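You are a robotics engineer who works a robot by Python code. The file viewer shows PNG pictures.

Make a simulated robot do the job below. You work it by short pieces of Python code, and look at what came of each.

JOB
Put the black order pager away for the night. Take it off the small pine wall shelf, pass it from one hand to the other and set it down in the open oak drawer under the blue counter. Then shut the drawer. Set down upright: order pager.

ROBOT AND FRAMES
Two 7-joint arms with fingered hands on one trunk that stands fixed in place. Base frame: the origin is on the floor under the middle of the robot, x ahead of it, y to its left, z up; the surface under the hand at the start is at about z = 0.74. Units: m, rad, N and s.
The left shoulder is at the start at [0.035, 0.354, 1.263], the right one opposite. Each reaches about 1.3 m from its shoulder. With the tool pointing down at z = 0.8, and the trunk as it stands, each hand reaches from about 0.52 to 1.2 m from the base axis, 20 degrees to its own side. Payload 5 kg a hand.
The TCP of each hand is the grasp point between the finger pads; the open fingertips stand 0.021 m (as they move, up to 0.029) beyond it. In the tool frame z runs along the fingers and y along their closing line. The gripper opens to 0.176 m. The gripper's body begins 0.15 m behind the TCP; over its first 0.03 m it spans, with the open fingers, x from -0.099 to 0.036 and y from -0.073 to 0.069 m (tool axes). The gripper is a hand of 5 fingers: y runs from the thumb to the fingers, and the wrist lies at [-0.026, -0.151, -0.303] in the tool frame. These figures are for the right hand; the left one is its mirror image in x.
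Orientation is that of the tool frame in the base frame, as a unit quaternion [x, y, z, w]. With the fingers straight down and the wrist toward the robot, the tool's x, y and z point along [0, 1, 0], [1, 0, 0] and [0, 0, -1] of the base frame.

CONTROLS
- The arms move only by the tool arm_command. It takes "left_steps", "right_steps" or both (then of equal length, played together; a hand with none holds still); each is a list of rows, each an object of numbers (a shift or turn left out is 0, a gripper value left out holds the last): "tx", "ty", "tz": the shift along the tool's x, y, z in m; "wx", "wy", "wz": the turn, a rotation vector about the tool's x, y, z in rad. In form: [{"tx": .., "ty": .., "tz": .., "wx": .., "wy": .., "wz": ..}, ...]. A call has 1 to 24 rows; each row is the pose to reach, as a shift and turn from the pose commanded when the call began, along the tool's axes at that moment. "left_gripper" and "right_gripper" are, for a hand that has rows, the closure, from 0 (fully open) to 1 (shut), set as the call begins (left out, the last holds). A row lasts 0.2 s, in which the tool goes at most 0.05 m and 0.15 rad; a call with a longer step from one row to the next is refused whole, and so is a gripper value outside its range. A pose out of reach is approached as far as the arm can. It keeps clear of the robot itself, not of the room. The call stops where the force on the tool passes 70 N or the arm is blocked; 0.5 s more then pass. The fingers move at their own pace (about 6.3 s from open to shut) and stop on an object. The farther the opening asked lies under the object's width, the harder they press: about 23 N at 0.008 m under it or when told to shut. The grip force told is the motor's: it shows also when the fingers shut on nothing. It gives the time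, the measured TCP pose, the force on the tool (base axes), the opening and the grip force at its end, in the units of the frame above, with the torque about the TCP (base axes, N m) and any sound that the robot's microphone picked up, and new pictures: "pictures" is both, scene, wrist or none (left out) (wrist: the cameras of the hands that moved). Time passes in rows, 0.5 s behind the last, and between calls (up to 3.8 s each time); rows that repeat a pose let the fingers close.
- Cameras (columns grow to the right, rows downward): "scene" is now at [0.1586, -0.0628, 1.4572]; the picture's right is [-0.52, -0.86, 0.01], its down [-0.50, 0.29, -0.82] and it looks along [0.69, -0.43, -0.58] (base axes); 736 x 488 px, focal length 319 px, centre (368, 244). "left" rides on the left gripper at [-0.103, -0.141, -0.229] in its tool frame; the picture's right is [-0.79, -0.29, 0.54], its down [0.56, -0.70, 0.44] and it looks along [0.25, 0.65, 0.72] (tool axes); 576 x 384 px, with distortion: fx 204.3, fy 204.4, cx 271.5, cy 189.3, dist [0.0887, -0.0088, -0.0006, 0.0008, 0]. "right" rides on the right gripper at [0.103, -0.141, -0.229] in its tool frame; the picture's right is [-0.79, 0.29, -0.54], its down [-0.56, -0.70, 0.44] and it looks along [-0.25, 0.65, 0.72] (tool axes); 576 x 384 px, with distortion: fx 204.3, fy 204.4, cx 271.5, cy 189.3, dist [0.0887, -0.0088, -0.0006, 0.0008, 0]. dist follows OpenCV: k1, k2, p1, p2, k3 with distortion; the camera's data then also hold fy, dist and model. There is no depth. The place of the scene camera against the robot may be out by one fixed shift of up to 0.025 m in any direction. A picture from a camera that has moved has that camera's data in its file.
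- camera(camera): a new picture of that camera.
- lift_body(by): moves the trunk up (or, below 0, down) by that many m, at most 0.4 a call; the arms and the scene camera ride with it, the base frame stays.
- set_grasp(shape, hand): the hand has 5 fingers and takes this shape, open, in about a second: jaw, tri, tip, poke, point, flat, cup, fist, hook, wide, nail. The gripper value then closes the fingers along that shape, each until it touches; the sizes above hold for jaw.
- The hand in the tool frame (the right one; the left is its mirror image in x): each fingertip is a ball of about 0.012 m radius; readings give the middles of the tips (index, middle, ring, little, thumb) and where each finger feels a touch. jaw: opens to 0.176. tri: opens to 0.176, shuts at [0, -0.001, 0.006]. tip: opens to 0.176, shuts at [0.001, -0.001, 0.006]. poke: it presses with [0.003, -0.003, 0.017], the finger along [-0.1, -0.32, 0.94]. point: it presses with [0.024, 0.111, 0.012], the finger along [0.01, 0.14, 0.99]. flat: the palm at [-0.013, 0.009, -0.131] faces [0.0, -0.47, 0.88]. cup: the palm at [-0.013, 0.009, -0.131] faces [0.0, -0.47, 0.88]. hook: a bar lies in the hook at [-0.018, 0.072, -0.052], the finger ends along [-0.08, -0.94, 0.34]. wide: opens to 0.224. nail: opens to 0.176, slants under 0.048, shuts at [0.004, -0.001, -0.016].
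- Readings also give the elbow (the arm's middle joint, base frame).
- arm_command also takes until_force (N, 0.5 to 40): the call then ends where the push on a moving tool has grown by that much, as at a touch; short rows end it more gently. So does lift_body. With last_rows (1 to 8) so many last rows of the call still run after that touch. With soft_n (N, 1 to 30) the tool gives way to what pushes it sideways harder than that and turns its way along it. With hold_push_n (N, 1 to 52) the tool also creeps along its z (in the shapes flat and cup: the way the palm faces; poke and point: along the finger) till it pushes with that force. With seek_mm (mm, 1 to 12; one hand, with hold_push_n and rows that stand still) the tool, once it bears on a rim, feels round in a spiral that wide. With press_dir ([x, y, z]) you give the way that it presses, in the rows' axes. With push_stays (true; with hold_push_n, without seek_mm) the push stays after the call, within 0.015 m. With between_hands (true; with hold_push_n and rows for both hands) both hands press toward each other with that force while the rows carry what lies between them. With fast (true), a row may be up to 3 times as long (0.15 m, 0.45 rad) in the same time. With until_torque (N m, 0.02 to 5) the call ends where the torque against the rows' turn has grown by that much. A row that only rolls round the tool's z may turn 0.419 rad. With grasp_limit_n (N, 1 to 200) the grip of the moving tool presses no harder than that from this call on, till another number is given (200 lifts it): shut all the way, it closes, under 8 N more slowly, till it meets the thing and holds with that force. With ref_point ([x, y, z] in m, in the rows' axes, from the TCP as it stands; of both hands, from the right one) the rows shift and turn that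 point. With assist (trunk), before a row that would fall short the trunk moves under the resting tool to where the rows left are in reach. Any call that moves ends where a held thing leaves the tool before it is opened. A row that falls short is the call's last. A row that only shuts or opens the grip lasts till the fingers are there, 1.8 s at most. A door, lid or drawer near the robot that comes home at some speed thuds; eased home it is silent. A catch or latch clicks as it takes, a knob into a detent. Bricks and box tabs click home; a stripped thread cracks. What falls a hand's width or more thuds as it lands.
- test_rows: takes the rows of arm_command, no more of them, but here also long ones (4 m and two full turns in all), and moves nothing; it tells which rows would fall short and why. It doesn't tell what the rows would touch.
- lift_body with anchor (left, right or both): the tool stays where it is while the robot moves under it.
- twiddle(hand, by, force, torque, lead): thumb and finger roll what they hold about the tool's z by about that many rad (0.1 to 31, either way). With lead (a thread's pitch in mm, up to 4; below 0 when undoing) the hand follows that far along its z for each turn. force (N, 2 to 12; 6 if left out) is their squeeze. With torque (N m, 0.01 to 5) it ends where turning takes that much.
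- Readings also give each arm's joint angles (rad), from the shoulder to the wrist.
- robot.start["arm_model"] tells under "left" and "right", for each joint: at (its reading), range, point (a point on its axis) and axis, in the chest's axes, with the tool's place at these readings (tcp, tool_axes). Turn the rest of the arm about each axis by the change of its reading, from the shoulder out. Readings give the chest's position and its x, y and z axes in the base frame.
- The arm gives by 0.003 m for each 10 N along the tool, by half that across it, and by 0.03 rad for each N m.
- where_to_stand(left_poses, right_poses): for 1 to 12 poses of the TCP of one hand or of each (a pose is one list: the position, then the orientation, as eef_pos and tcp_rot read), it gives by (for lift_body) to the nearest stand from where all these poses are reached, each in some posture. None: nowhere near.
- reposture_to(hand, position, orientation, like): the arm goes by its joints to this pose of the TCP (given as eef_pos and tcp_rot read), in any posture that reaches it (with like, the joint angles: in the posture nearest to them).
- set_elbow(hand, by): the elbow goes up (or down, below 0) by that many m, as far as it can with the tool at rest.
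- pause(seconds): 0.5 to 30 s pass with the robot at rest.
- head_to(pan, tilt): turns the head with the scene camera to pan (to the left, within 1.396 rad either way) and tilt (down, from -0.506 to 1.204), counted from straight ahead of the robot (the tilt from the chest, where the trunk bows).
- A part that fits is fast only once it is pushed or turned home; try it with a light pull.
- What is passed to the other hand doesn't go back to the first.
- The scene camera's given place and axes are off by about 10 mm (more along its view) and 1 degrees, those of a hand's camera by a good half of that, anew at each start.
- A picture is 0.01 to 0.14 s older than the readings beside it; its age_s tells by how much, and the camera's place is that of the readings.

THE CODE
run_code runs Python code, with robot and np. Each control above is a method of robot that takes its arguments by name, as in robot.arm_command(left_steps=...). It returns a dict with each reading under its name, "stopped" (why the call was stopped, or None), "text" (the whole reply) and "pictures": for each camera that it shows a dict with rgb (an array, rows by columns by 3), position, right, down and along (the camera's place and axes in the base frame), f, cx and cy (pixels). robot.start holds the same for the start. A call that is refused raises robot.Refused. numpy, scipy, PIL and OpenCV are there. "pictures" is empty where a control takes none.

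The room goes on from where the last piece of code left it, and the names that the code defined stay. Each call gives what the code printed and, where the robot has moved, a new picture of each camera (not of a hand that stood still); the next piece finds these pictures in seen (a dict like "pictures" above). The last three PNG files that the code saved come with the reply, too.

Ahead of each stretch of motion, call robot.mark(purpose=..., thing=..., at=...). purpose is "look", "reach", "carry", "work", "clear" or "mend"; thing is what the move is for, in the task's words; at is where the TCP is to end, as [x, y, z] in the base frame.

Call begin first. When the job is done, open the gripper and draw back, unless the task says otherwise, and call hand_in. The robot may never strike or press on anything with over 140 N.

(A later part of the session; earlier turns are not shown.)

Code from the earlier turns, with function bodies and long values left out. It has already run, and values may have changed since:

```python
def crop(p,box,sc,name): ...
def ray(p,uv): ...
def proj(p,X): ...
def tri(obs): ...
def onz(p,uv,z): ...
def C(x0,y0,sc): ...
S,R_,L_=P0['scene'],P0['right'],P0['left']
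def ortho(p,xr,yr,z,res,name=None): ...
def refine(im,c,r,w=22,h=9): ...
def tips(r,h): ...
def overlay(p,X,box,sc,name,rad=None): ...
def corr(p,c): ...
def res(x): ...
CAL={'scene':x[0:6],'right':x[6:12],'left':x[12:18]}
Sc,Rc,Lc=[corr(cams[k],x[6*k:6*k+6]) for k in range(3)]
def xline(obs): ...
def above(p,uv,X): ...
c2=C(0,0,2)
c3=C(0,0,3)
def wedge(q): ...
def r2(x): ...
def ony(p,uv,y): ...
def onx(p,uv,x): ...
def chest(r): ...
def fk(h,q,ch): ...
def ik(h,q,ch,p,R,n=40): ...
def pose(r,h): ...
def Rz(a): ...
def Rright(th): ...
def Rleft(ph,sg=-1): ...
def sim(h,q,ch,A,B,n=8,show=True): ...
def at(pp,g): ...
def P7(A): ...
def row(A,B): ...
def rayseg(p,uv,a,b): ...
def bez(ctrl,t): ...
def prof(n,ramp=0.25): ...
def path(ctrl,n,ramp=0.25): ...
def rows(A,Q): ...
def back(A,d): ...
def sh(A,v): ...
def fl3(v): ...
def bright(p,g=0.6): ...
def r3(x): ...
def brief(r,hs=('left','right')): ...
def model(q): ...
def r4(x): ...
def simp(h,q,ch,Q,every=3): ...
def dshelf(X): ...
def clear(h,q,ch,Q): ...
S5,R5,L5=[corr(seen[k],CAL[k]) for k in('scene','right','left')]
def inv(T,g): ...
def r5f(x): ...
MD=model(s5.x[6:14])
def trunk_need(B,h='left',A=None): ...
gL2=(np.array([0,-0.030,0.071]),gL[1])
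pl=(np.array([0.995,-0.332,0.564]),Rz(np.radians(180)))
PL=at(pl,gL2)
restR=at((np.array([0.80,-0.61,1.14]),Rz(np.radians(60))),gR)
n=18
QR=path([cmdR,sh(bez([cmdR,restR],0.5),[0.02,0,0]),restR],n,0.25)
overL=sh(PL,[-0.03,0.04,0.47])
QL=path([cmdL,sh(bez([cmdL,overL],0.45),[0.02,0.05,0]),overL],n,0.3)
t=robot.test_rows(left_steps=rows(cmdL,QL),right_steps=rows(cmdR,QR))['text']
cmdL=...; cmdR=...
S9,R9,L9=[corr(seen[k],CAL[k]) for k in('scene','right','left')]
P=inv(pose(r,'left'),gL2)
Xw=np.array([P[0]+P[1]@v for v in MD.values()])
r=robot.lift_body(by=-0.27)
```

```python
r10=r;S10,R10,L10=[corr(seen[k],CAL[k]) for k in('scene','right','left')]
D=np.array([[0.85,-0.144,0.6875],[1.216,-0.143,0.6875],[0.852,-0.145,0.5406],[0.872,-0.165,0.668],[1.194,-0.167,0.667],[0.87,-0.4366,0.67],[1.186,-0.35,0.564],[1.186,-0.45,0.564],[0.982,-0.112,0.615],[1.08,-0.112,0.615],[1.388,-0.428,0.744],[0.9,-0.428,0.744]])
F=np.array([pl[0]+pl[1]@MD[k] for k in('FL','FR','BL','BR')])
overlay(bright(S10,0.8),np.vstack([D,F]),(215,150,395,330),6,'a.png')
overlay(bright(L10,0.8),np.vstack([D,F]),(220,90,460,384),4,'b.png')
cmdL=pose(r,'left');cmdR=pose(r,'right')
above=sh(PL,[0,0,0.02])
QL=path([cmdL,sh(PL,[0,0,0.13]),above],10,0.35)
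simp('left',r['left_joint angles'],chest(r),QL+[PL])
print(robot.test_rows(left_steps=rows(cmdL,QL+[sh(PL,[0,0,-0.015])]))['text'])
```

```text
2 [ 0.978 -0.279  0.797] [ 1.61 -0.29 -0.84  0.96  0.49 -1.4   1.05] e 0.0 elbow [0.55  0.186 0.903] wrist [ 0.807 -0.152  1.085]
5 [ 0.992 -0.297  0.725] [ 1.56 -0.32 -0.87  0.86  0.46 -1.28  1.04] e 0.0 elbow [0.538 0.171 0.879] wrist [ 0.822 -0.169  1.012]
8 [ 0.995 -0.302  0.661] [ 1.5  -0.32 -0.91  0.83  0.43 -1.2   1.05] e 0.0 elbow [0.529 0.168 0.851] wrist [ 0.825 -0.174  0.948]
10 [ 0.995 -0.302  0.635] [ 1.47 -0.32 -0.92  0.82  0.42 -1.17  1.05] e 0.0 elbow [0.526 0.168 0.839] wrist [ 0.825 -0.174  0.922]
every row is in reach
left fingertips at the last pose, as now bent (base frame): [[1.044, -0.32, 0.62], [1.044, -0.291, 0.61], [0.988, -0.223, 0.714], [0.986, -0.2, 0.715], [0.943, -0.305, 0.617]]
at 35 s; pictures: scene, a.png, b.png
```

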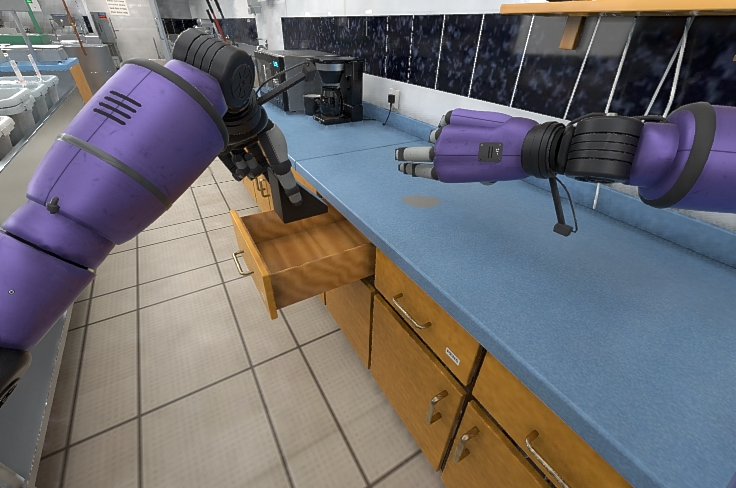

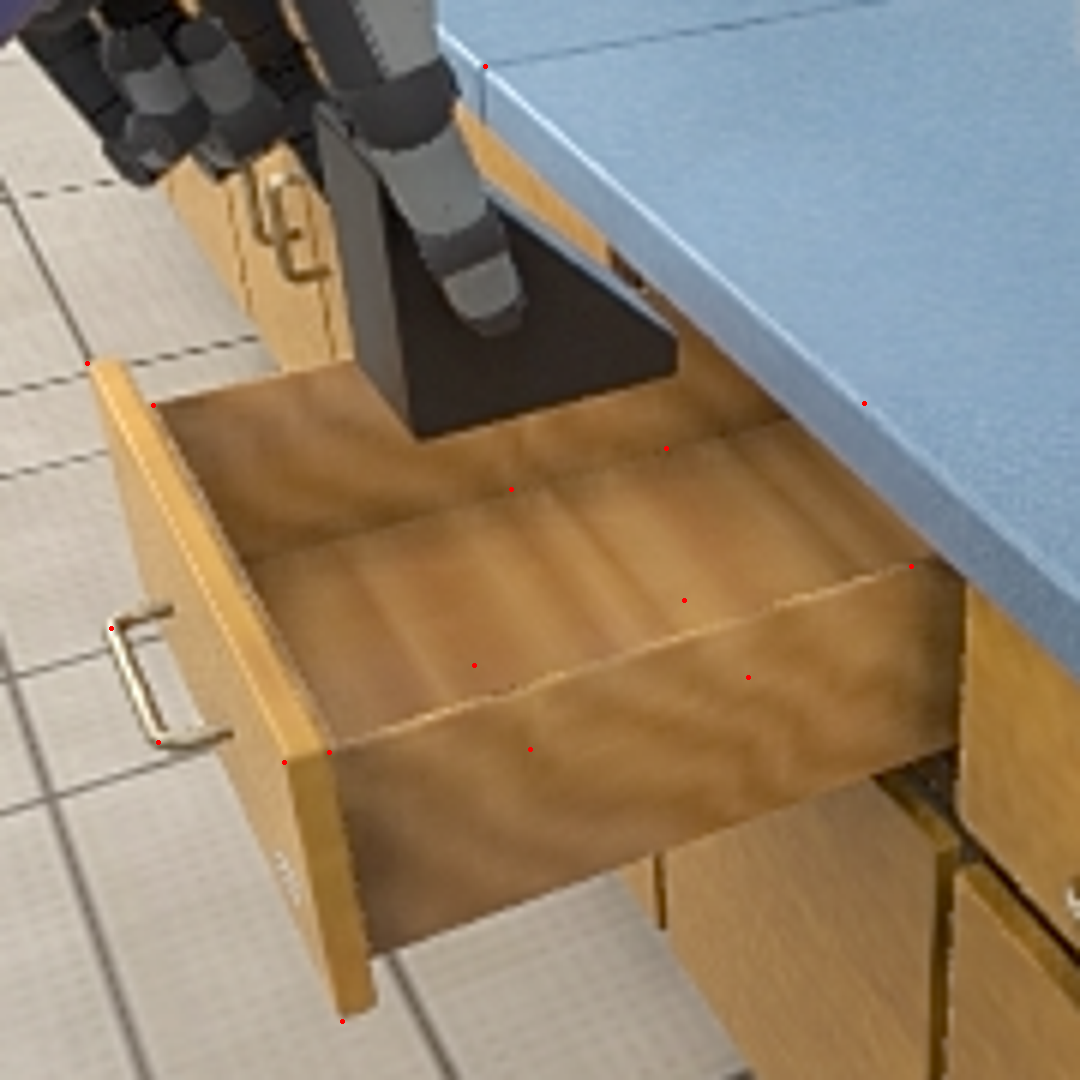

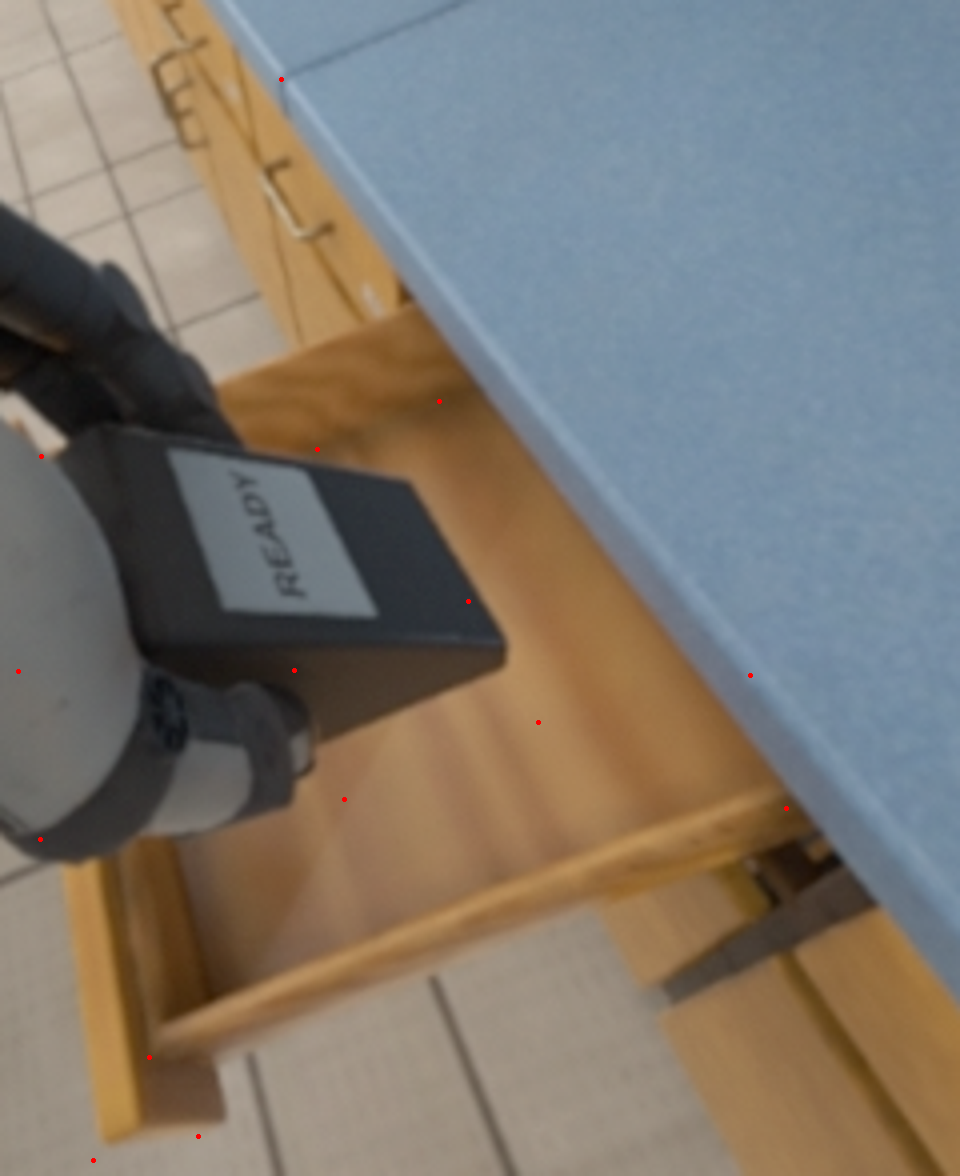

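```python
PL=sh(PL,[0.005,0,0]);above=sh(PL,[0,0,0.016])
robot.mark(purpose='carry',thing='order pager',at=fl3(PL[0]))
QL=path([cmdL,sh(PL,[0,0,0.13]),above],10,0.35)
r=robot.arm_command(left_steps=rows(cmdL,QL));cmdL=above
print(r['stopped'],r['left_eef_pos'],r['left_wrist_force'],r['left_torque'])
if r['stopped'] is None and np.linalg.norm(r['left_wrist_force'])<5:
    r=robot.arm_command(left_steps=rows(cmdL,[sh(cmdL,[0,0,-0.0025*i]) for i in range(1,15)]),until_force=4)
brief(r,['left'])
```

```text
None [1.0012, -0.3012, 0.654] [0.1, 0.3, -0.1] [0.02, 0.02, 0.01]
t 40.4 stopped stopped in row 13 (left hand): the force on the tool changed by as much as was asked; the commanded pose now lies on the row's line, as far along as the tool got
time: 40.4
left_eef_pos: [1.0005, -0.3042, 0.6269]
left_tcp_rot: [0.696, 0.696, -0.123, 0.123]
left_wrist_force: [0.5, -0.9, 1.3]
left_torque: [0.07, 0.07, 0.01]
left_opening: 0.0722
left_grip_force: 23.2
left_shape: tri
left_fingertips: [[-0.0156, 0.0477, 0.007], [0.0162, 0.0477, 0.0062], [0.0449, -0.0086, -0.1141], [0.0651, -0.0099, -0.1227], [-0.0005, -0.053, 0.0051]]
left_touch: [[-0.0161, 0.0384, 0.0067], [0.0135, 0.0384, 0.0077], -, -, [0.0004, -0.0419, 0.0045]]
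left_joint angles: [1.717, -0.251, -1.487, 0.761, 0.929, -0.967, 1.274]
left_elbow: [0.5611, 0.1939, 0.9278]
left joints allow a turn about the tool's z of: [0.698, -0.175]
trunk travel left (down, up): [-0.152, 0.649]
chest position: [0.0843, -0.0002, 0.9919]
chest axes: [[0.9566, 0.0, -0.2914], [0.0, 1.0, 0.0002], [0.2914, -0.0002, 0.9566]]
head pan, tilt: [-0.545, 0.606]
stopped in row 13 (left hand): the force on the tool changed by as much as was asked; the commanded pose now lies on the row's line, as far along as the tool got
at 40 s; pictures: scene, left
```

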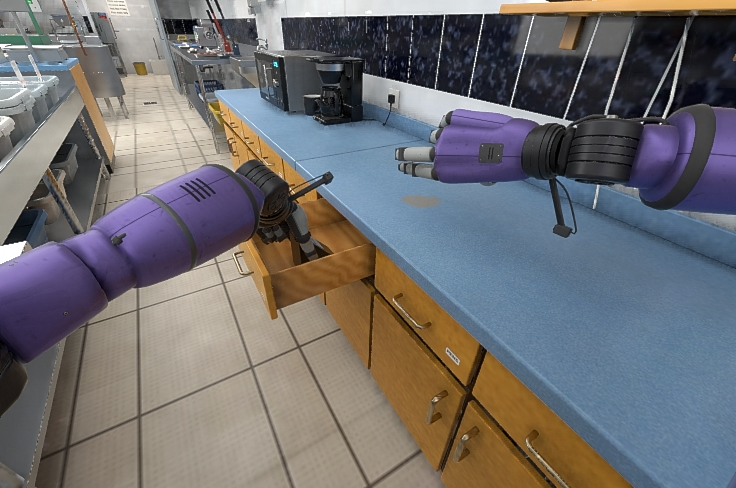

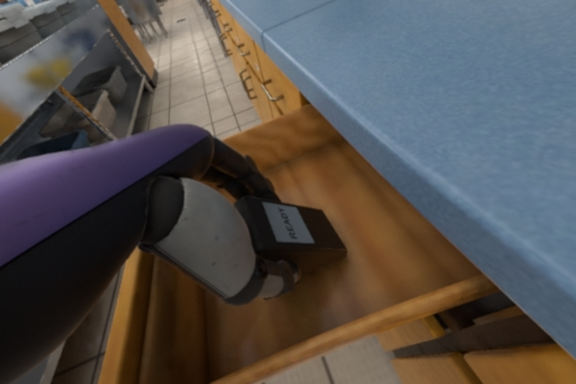

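```python
r11=r;S11,L11=[corr(seen[k],CAL[k]) for k in('scene','left')]
crop(bright(S11),(220,180,380,325),6,'a.png')
crop(bright(L11),(220,160,400,330),6,'b.png')
c6=C(215,150,6)
print('closed front', [onz(S10,c6(968,585),0.6875), onz(S10,c6(958,828),0.5406), onx(S10,c6(958,828),0.845)])
print('counter under',[ony(S10,c6(*u),-0.428) for u in [(485,122),(790,412),(1075,683)]])
print('little',onx(S10,c6(140,186),0.99),onx(S10,c6(103,150),0.99),r10['left_eef_pos'])
```

```text
closed front [array([ 0.8239, -0.438 ,  0.6875]), array([ 0.8267, -0.4401,  0.5406]), array([ 0.845 , -0.4522,  0.5207])]
counter under [array([ 1.4017, -0.428 ,  0.7028]), array([ 0.9745, -0.428 ,  0.7023]), array([ 0.7277, -0.428 ,  0.702 ])]
little [ 0.99   -0.1569  0.869 ] [ 0.99   -0.1467  0.8856] [0.9642, -0.2611, 0.8357]
at 40 s; pictures: a.png, b.png
```

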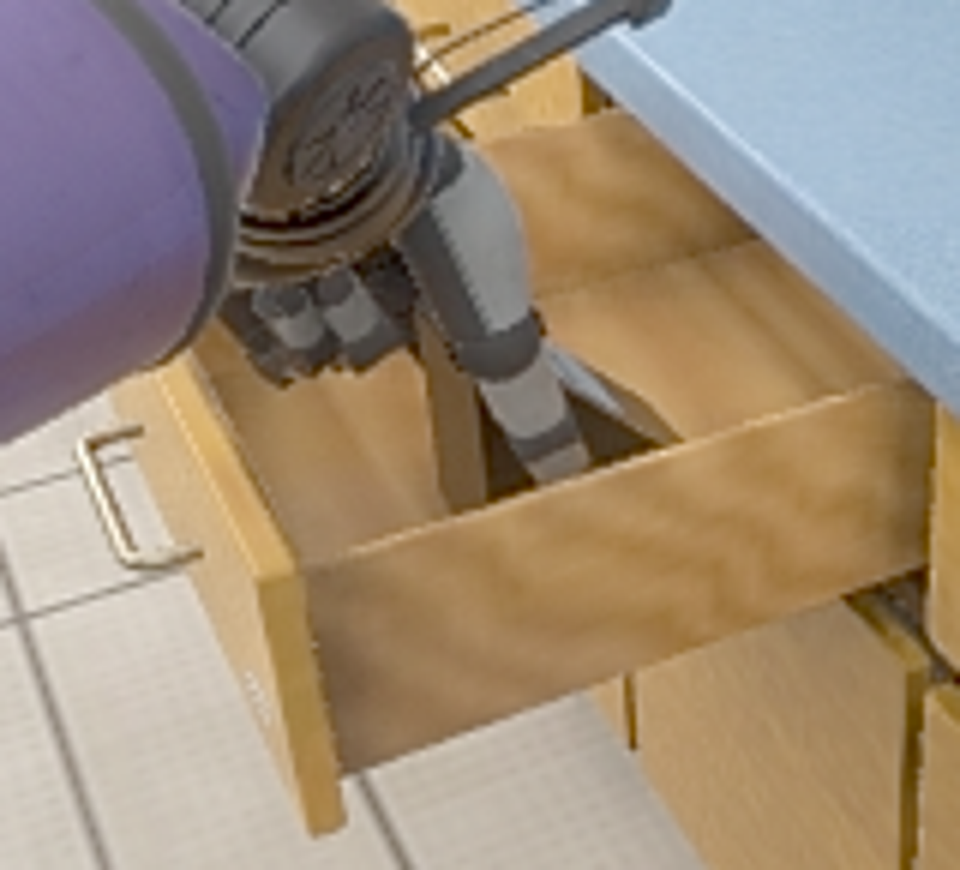

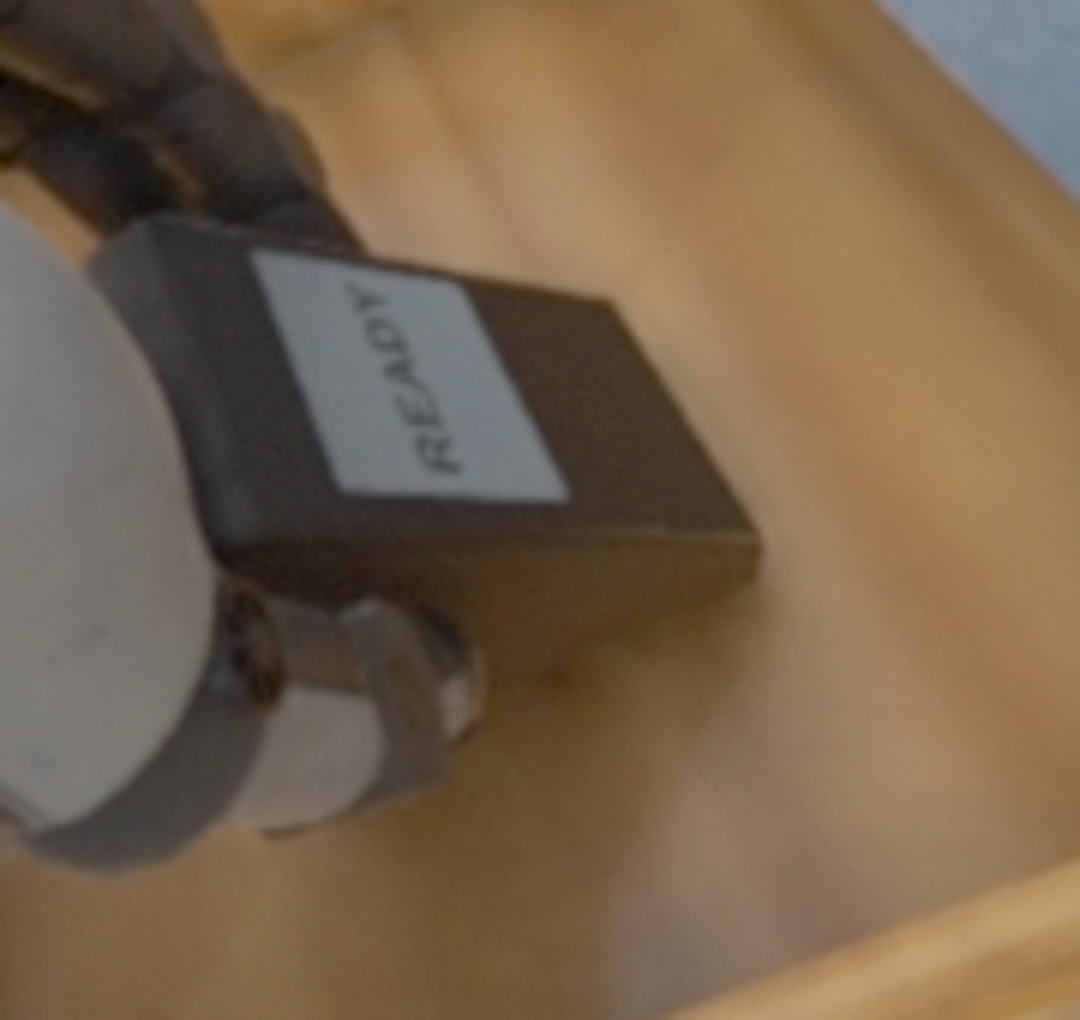

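```python
cmdL=(pose(r,'left')[0],PL[1])
upL=sh(cmdL,[0,0.015,0.115])
robot.mark(purpose='clear',thing='order pager',at=fl3(upL[0]))
r=robot.arm_command(left_steps=rows(cmdL,[cmdL]*4+path([cmdL,upL],7,0.4)),left_gripper=0.38)
cmdL=upL
brief(r,['left'])
crop(bright(R5,0.8),(90,0,300,300),4,'a.png')
```

```text
t 44.1 stopped None
time: 44.1
left_eef_pos: [1.0008, -0.288, 0.7415]
left_tcp_rot: [0.696, 0.696, -0.123, 0.123]
left_wrist_force: [0.0, 0.9, 0.4]
left_torque: [0.01, 0.02, 0.02]
left_opening: 0.1089
left_grip_force: 0.0
left_shape: tri
left_fingertips: [[-0.0164, 0.0669, 0.0073], [0.0165, 0.066, 0.0067], [0.0441, -0.0121, -0.0969], [0.064, -0.0138, -0.1083], [0.0001, -0.07, 0.0051]]
left_joint angles: [1.864, -0.199, -1.48, 0.846, 1.054, -1.059, 1.269]
left_elbow: [0.5727, 0.22, 0.9956]
left joints allow a turn about the tool's z of: [1.047, -0.349]
trunk travel left (down, up): [-0.152, 0.649]
chest position: [0.0844, -0.0002, 0.992]
chest axes: [[0.9566, 0.0, -0.2915], [0.0, 1.0, 0.0002], [0.2915, -0.0002, 0.9566]]
head pan, tilt: [-0.545, 0.606]
at 44 s; pictures: scene, left, a.png
```

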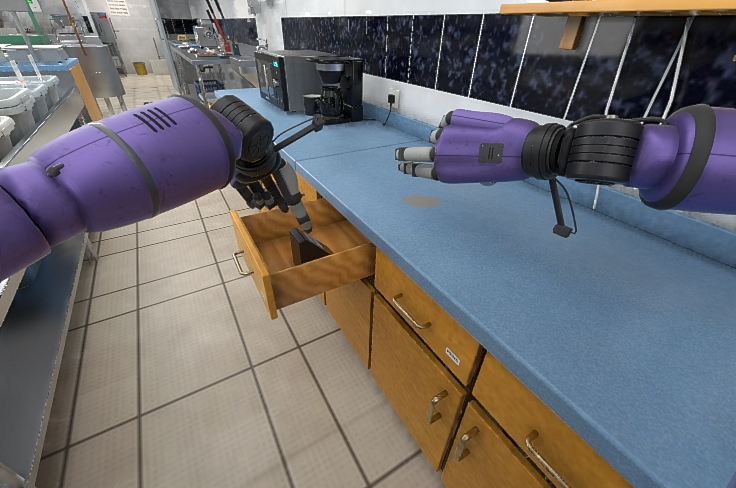

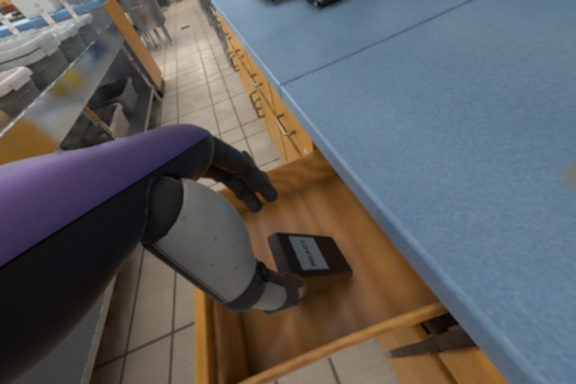

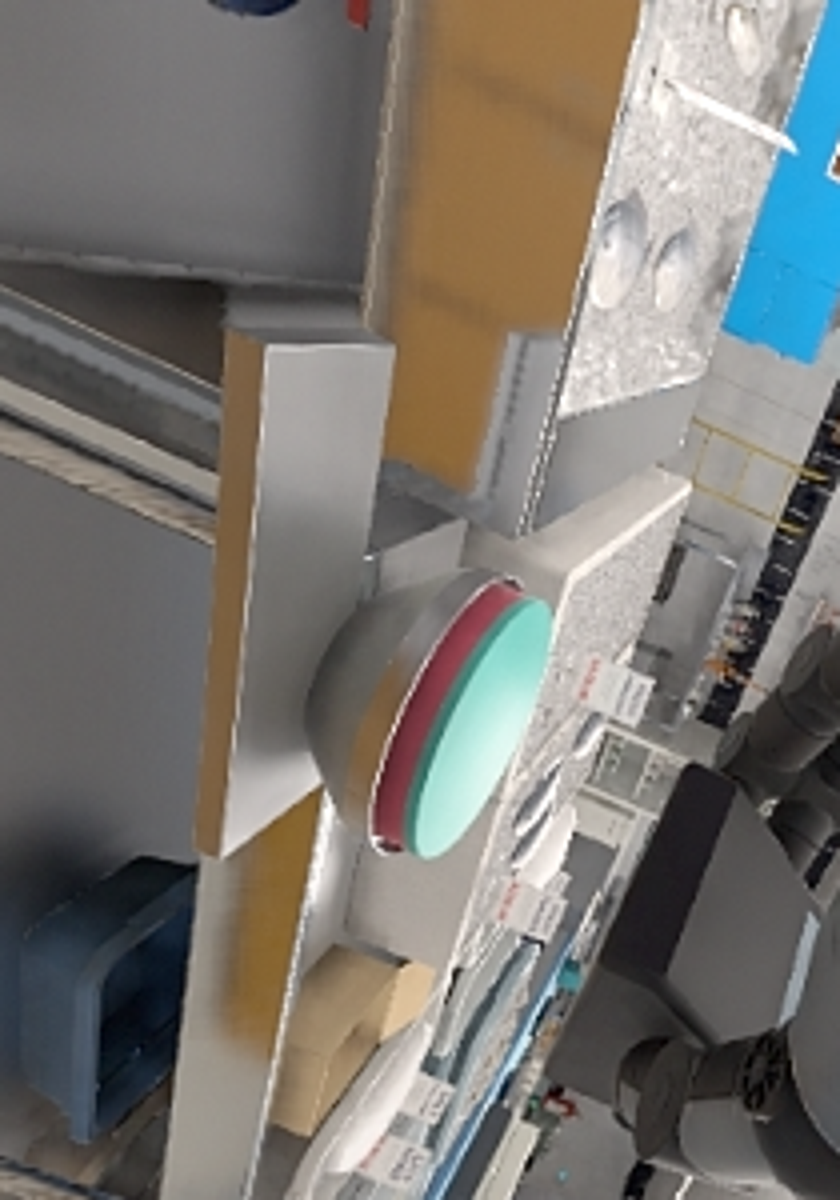

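```python
r12=r;S12,L12=[corr(seen[k],CAL[k]) for k in('scene','left')]
c4=C(90,0,4)
print('table near',tri([(R5,c4(266,347)),(Lc,c3(997,1040))]),'far',onz(R5,c4(221,857),0.734),'back',onz(R5,c4(394,345),0.734))
print('bowl top',tri([(R5,c4(480,728)),(Lc,c3(757,832))]))
print('bench edge',xline([(R5,c4(640,10)),(R5,c4(530,520)),(R5,c4(245,1190)),(Sc,c2(45,555)),(Sc,c2(186,245))]))
print('tub corner',tri([(R5,c4(568,575)),(Lc,c3(660,970))]))
crop(bright(S12),(270,205,350,285),12,'a.png');crop(bright(L12),(255,215,365,310),9,'b.png')
def Rpush(tilt,yaw): return Rz(np.radians(180+yaw))@Rleft(np.radians(tilt))
for xx,tilt,y0,y1 in ((1.03,45,0,10),(1.03,50,0,15),(1.02,40,5,5)):
    A=(np.array([xx,-0.105,0.66]),Rpush(tilt,y0));B=(np.array([xx,-0.43,0.66]),Rpush(tilt,y1))
    Q=path([cmdL,sh(bez([cmdL,A],0.85),[0,0.05,0.12]),A],12)+path([A,B],12)
    print(xx,tilt);simp('left',r['left_joint angles'],chest(r),Q,4)
    print(robot.test_rows(left_steps=rows(cmdL,Q))['text'])
```

```text
table near (array([0.703 , 0.3113, 0.7284]), [array([ 0.3, -0.8]), array([-0.1, -0.8])]) far [1.1775 0.3019 0.734 ] back [0.7018 0.4663 0.734 ]
bowl top (array([1.0469, 0.507 , 0.8759]), [array([ 0.9, -1.9]), array([ 0.5, -2.1])])
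bench edge (array([0.3754, 0.8752]), array([-0.0279, -0.0353,  0.0855, -0.0162, -0.0093]))
tub corner (array([0.9401, 0.7579, 0.8562]), [array([ 0.3, -0.6]), array([ 0.2, -0.9])])
1.03 45
3 [ 1.01  -0.215  0.755] [ 1.82  0.03 -1.44  1.1   1.06 -1.    1.34] e 0.0 elbow [0.586 0.333 0.979] wrist [ 0.84  -0.05   1.022]
7 [ 1.024 -0.119  0.732] [ 1.69  0.28 -1.37  1.29  1.07 -0.8   1.34] e 0.0 elbow [0.57  0.459 0.919] wrist [0.854 0.096 0.959]
11 [ 1.03  -0.105  0.66 ] [ 1.58  0.32 -1.37  1.27  1.05 -0.65  1.32] e 0.0 elbow [0.555 0.475 0.866] wrist [0.86  0.128 0.868]
15 [ 1.03  -0.202  0.66 ] [ 1.58  0.15 -1.38  1.17  0.88 -0.69  1.5 ] e 0.0 elbow [0.568 0.391 0.863] wrist [0.848 0.023 0.868]
19 [ 1.03  -0.333  0.66 ] [ 1.59 -0.13 -1.38  0.92  0.74 -0.72  1.64] e 0.0 elbow [0.562 0.253 0.872] wrist [ 0.833 -0.121  0.868]
23 [ 1.03 -0.43  0.66] [ 1.62 -0.41 -1.37  0.53  0.73 -0.65  1.63] e 0.0 elbow [0.519 0.12  0.898] wrist [ 0.822 -0.227  0.868]
left hand would fall short: row 24 (row 24: joint 2 at its end (1 is at the shoulder); short by 0.01 m and 0.0 rad; the last pose is in reach with the trunk moved by -0.05 m; with assist the robot looks for a place from which the rows are in reach)
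left fingertips at the last pose, as now bent (base frame): [[1.099, -0.433, 0.666], [1.094, -0.411, 0.644], [1.001, -0.332, 0.697], [0.995, -0.311, 0.691], [0.963, -0.444, 0.656]]
1.03 50
3 [ 1.01  -0.215  0.755] [ 1.81  0.05 -1.43  1.12  1.05 -0.98  1.35] e 0.0 elbow [0.586 0.34  0.974] wrist [ 0.84  -0.043  1.018]
7 [ 1.024 -0.119  0.732] [ 1.66  0.3  -1.35  1.31  1.08 -0.74  1.35] e 0.0 elbow [0.565 0.469 0.905] wrist [0.854 0.11  0.943]
11 [ 1.03  -0.105  0.66 ] [ 1.54  0.34 -1.35  1.28  1.08 -0.57  1.31] e 0.0001 elbow [0.548 0.484 0.848] wrist [0.86  0.144 0.847]
15 [ 1.03  -0.202  0.66 ] [ 1.52  0.17 -1.33  1.21  0.8  -0.64  1.57] e 0.0 elbow [0.56  0.402 0.838] wrist [0.841 0.035 0.847]
19 [ 1.03  -0.333  0.66 ] [ 1.52 -0.11 -1.32  0.98  0.56 -0.71  1.79] e 0.0 elbow [0.555 0.264 0.84 ] wrist [ 0.817 -0.116  0.847]
23 [ 1.03 -0.43  0.66] [ 1.55 -0.38 -1.31  0.65  0.47 -0.68  1.87] e 0.0 elbow [0.52  0.138 0.867] wrist [ 0.801 -0.229  0.847]
every row is in reach
left fingertips at the last pose, as now bent (base frame): [[1.099, -0.427, 0.668], [1.092, -0.407, 0.643], [0.992, -0.333, 0.688], [0.984, -0.313, 0.68], [0.964, -0.45, 0.657]]
1.02 40
3 [ 1.007 -0.215  0.755] [ 1.83  0.02 -1.45  1.11  1.03 -1.03  1.38] e 0.0 elbow [0.586 0.328 0.985] wrist [ 0.832 -0.062  1.026]
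7 [ 1.016 -0.119  0.732] [ 1.73  0.27 -1.42  1.34  0.98 -0.9   1.48] e 0.0 elbow [0.574 0.451 0.937] wrist [0.832 0.07  0.973]
11 [ 1.02  -0.105  0.66 ] [ 1.62  0.31 -1.43  1.35  0.88 -0.78  1.54] e 0.0001 elbow [0.561 0.47  0.885] wrist [0.832 0.096 0.887]
15 [ 1.02  -0.202  0.66 ] [ 1.63  0.13 -1.43  1.21  0.84 -0.79  1.59] e 0.0 elbow [0.575 0.383 0.887] wrist [ 0.832 -0.001  0.887]
19 [ 1.02  -0.333  0.66 ] [ 1.65 -0.15 -1.44  0.9   0.83 -0.76  1.57] e 0.0 elbow [0.565 0.245 0.897] wrist [ 0.832 -0.133  0.887]
23 [ 1.02 -0.43  0.66] [ 1.67 -0.42 -1.43  0.45  0.95 -0.66  1.4 ] e 0.0393 elbow [0.521 0.117 0.918] wrist [ 0.846 -0.21   0.885]
left hand would fall short: row 23, 24 (row 23: joint 2 at its end (1 is at the shoulder); short by 0.01 m and 0.0 rad; the last pose is in reach with the trunk moved by -0.05 m; with assist the robot looks for a place from which the rows are in reach)
left fingertips at the last pose, as now bent (base frame): [[1.088, -0.44, 0.665], [1.085, -0.415, 0.644], [1.0, -0.334, 0.706], [0.996, -0.312, 0.701], [0.951, -0.438, 0.656]]
at 44 s; pictures: scene, a.png, b.png
```

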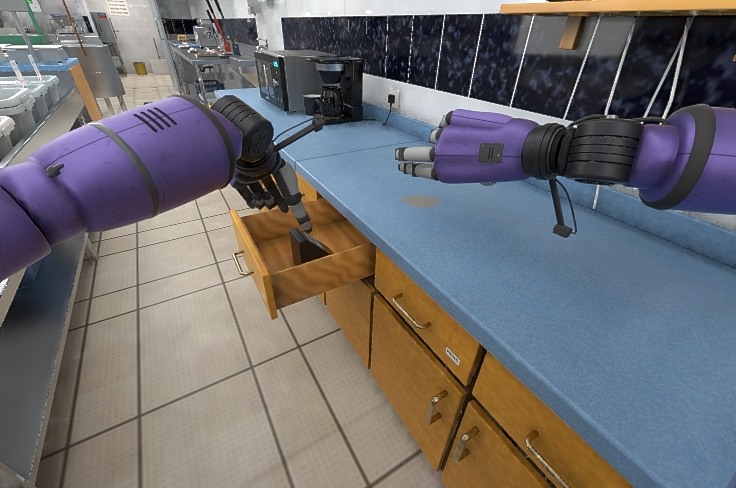

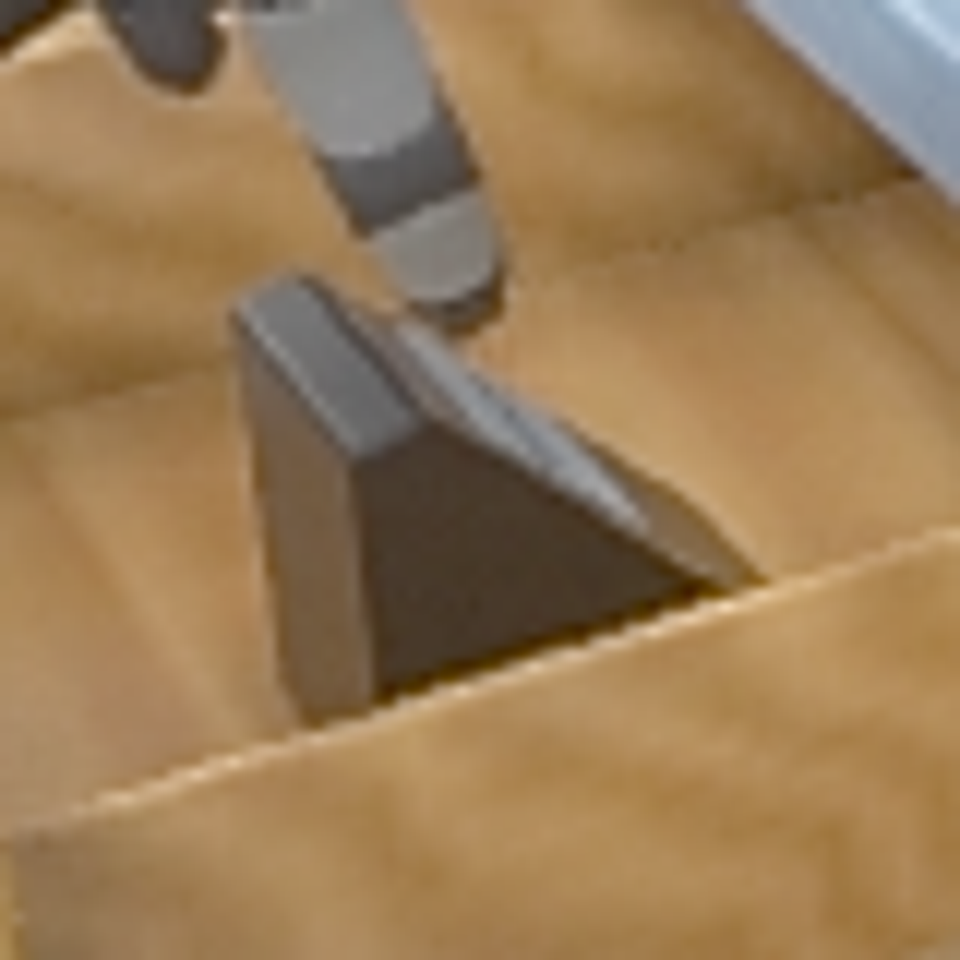

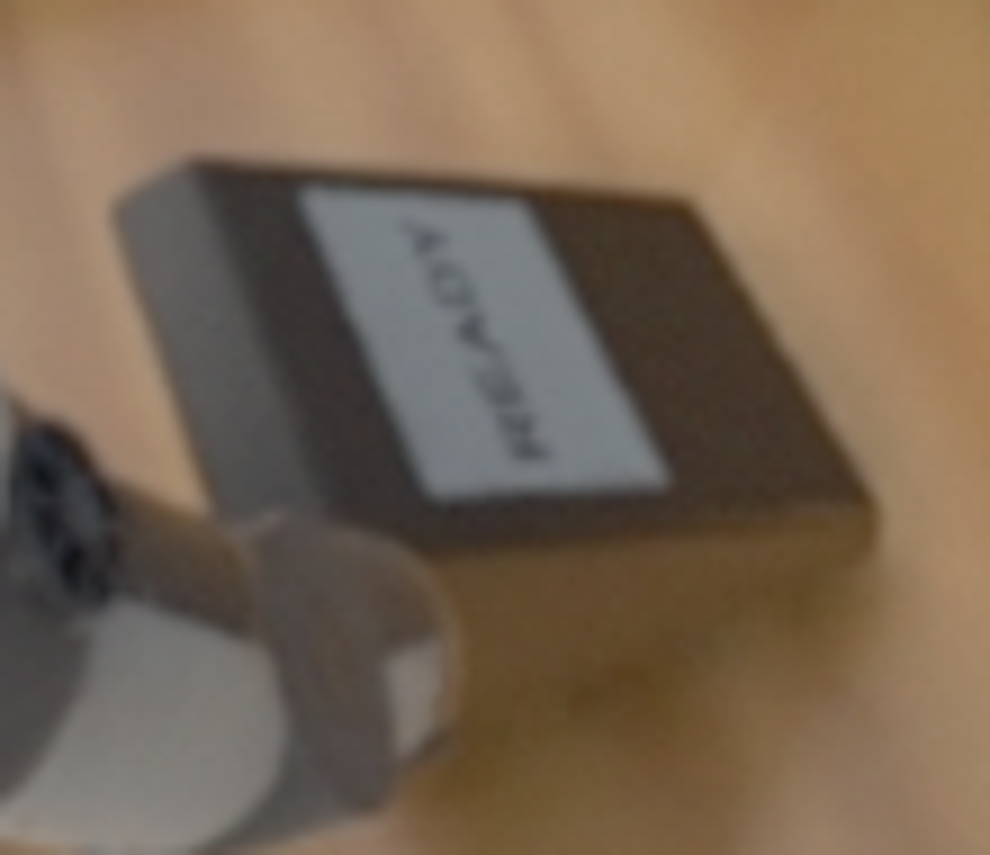

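```python
c12=C(270,205,12);cq=C(255,215,9)
print('pager top',tri([(S12,c12(298,272)),(L12,cq(190,157))]),tri([(S12,c12(229,307)),(L12,cq(111,207))]))
print('bench near',xline([(R5,c4(640,10)),(R5,c4(530,520)),(Lc,c3(745,990)),(Lc,c3(772,1145))]))
print('bench far',xline([(R5,c4(325,800)),(R5,c4(245,1190)),(Sc,c2(45,555)),(Sc,c2(186,245))]))
print('bench far low',xline([(R5,c4(200,870)),(R5,c4(165,1190)),(Sc,c2(95,575)),(Sc,c2(203,275))]))
for y in (0.45,0.5,0.55,0.6,0.7): print(y,ony(R5,c4(640,10),y),ony(R5,c4(570,330),y),ony(R5,c4(400,5),y))
crop(bright(L_,0.8),(170,220,370,384),6,'a.png')
crop(bright(S11,0.8),(0,40,160,300),4,'b.png')
```

```text
pager top (array([ 1.0379, -0.2901,  0.6776]), [array([0.3, 0.1]), array([-0.5, -0.1])]) (array([ 1.0371, -0.2721,  0.6731]), [array([0.4, 0.1]), array([-0.7, -0.1])])
bench near (array([0.6225, 0.8272]), array([ 0.005 , -0.0049, -0.0012,  0.0011]))
bench far (array([0.5255, 0.7028]), array([-0.0027,  0.0028, -0.0046,  0.0045]))
bench far low (array([0.5296, 0.5591]), array([ 0.0025, -0.0017, -0.0126,  0.0119]))
0.45 [0.4305 0.45   0.8796] [0.6274 0.45   0.8825] [0.4884 0.45   0.7167]
0.5 [0.4238 0.5    0.8629] [0.634 0.5   0.866] [0.4856 0.5    0.6888]
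0.55 [0.417  0.55   0.8462] [0.6407 0.55   0.8494] [0.4828 0.55   0.661 ]
0.6 [0.4103 0.6    0.8294] [0.6473 0.6    0.8329] [0.48   0.6    0.6332]
0.7 [0.3968 0.7    0.7959] [0.6606 0.7    0.7998] [0.4743 0.7    0.5775]
at 44 s; pictures: a.png, b.png
```

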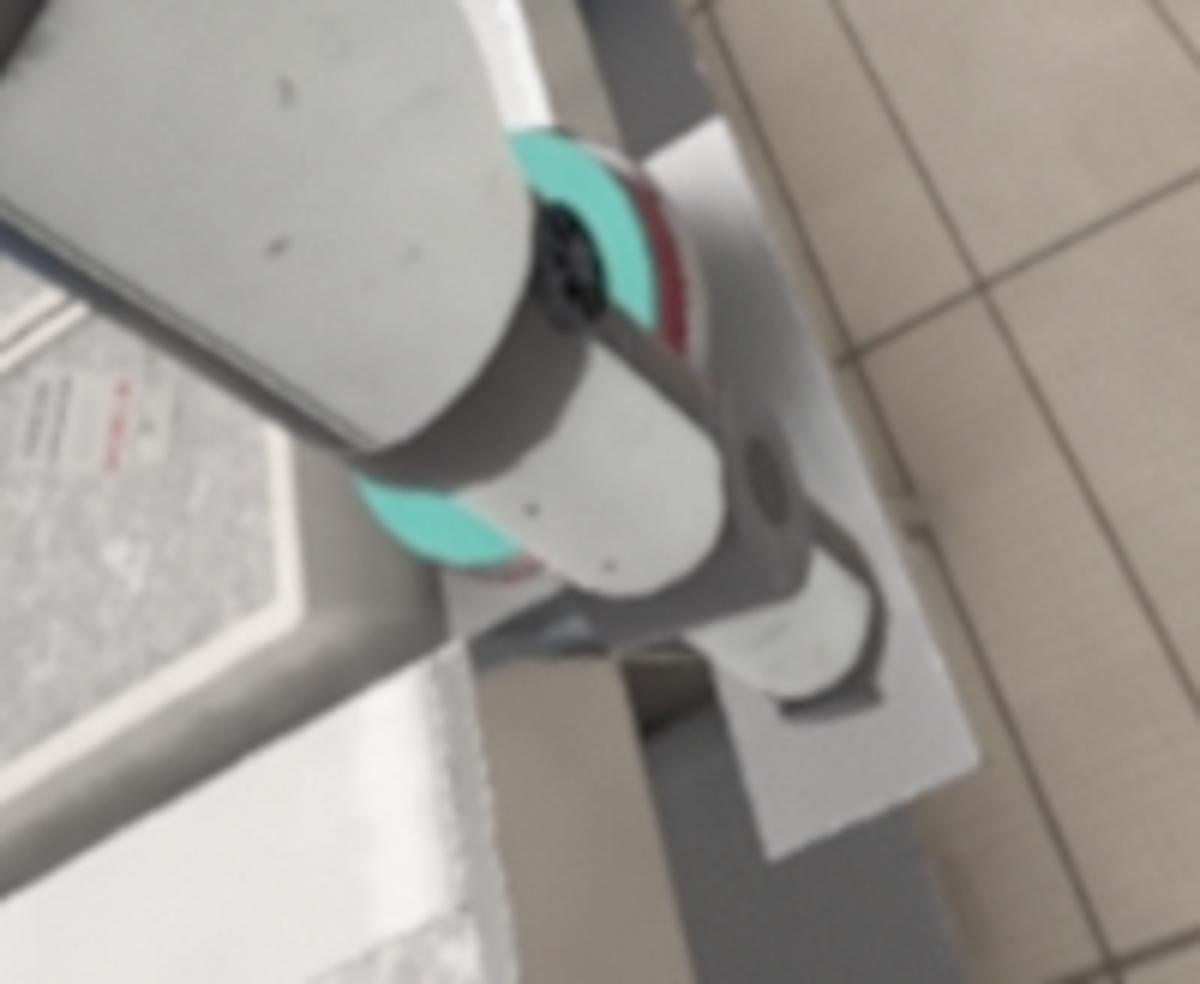

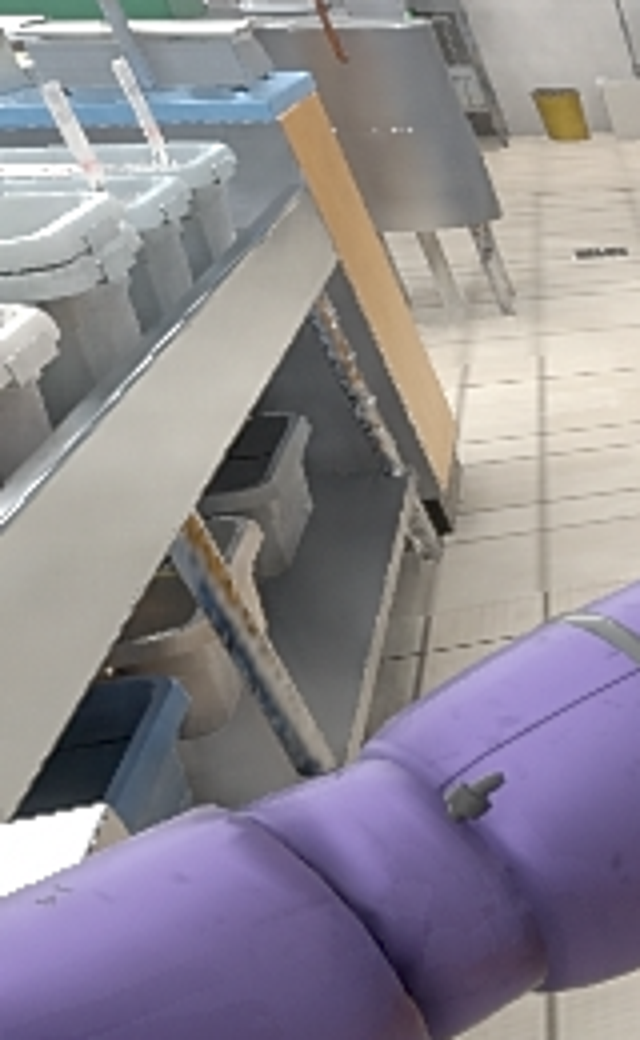

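```python
A=(np.array([1.025,-0.102,0.660]),Rpush(38,0));Bend=(np.array([1.02,-0.435,0.657]),Rpush(52,16))
Q=path([cmdL,(np.array([1.015,-0.15,0.765]),bez([cmdL,A],0.4)[1]),(np.array([1.025,-0.075,0.775]),bez([cmdL,A],0.7)[1]),A],15,0.3)
ft=np.array([[-0.016,0.02,0.007],[0.016,0.02,0.007],[0,-0.02,0.005]])
def dbox(X,lo,hi): return np.linalg.norm(X-np.clip(X,lo,hi),axis=-1)
print([round(float(dbox(b[0]+ft@b[1].T,[0.85,-0.165,0.54],[1.22,-0.143,0.688]).min()-0.012),3) for b in Q])
t=robot.test_rows(left_steps=rows(cmdL,Q)+[row(cmdL,Bend)])['text'];print(t)
if 'every row is in reach' in t:
    robot.mark(purpose='reach',thing='oak drawer',at=fl3(A[0]))
    r=robot.arm_command(left_steps=rows(cmdL,Q),left_gripper=1.0);cmdL=A
    brief(r,['left'])
```

```text
[0.104, 0.094, 0.08, 0.065, 0.052, 0.044, 0.043, 0.042, 0.044, 0.042, 0.029, 0.018, 0.015, 0.013, 0.012]
every row is in reach
left fingertips at the last pose, as now bent (base frame): [[1.088, -0.43, 0.665], [1.082, -0.411, 0.64], [0.98, -0.337, 0.682], [0.972, -0.318, 0.673], [0.955, -0.456, 0.654]]
t 47.6 stopped None
time: 47.6
left_eef_pos: [1.0261, -0.0992, 0.6612]
left_tcp_rot: [0.668, 0.668, -0.232, 0.229]
left_wrist_force: [-0.6, 0.8, -0.4]
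left_torque: [0.03, 0.01, 0.03]
left_opening: 0.0005
left_grip_force: 0.1
left_shape: tri
left_fingertips: [[-0.0162, 0.0104, 0.0085], [0.0151, 0.0113, 0.0069], [0.0441, -0.0121, -0.0969], [0.064, -0.0138, -0.1083], [-0.0012, -0.0185, 0.0064]]
left_joint angles: [1.634, 0.291, -1.405, 1.269, 1.025, -0.75, 1.314]
left_elbow: [0.5683, 0.4609, 0.8889]
left joints allow a turn about the tool's z of: [0.349, -1.396]
trunk travel left (down, up): [-0.152, 0.649]
chest position: [0.0845, -0.0002, 0.9919]
chest axes: [[0.9565, 0.0, -0.2916], [0.0, 1.0, 0.0001], [0.2916, -0.0001, 0.9565]]
head pan, tilt: [-0.545, 0.606]
at 48 s; pictures: scene, left
```

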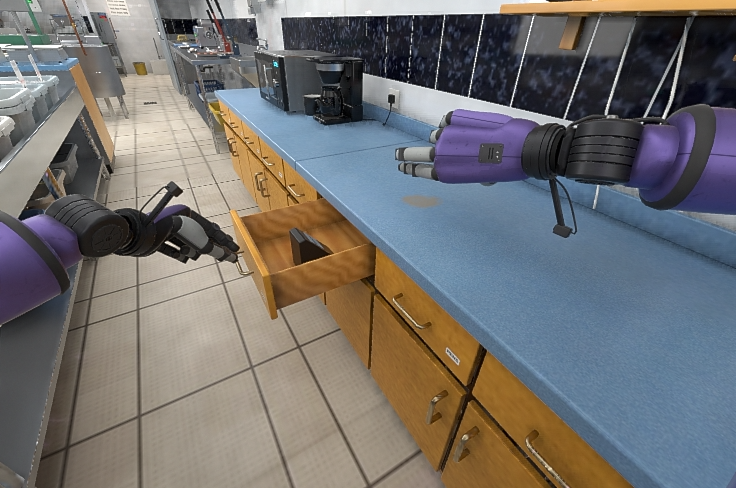

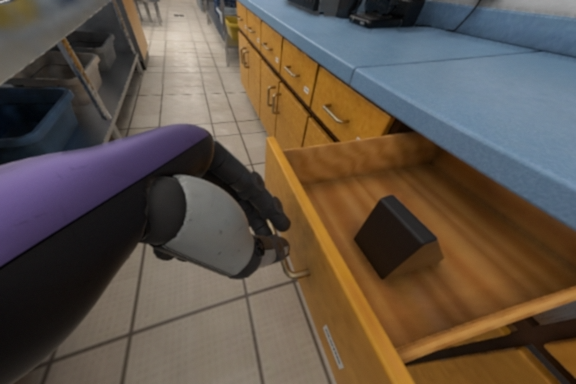

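```python
r13=r;S13,L13=[corr(seen[k],CAL[k]) for k in('scene','left')]
overlay(bright(L13),np.vstack([D,[[1.22,-0.44,0.6875],[1.22,-0.46,0.6875],[1.03,-0.47,0.68],[0.84,-0.44,0.5406]]]),(250,60,576,384),4,'a.png')
```

```text
at 48 s; pictures: a.png
```

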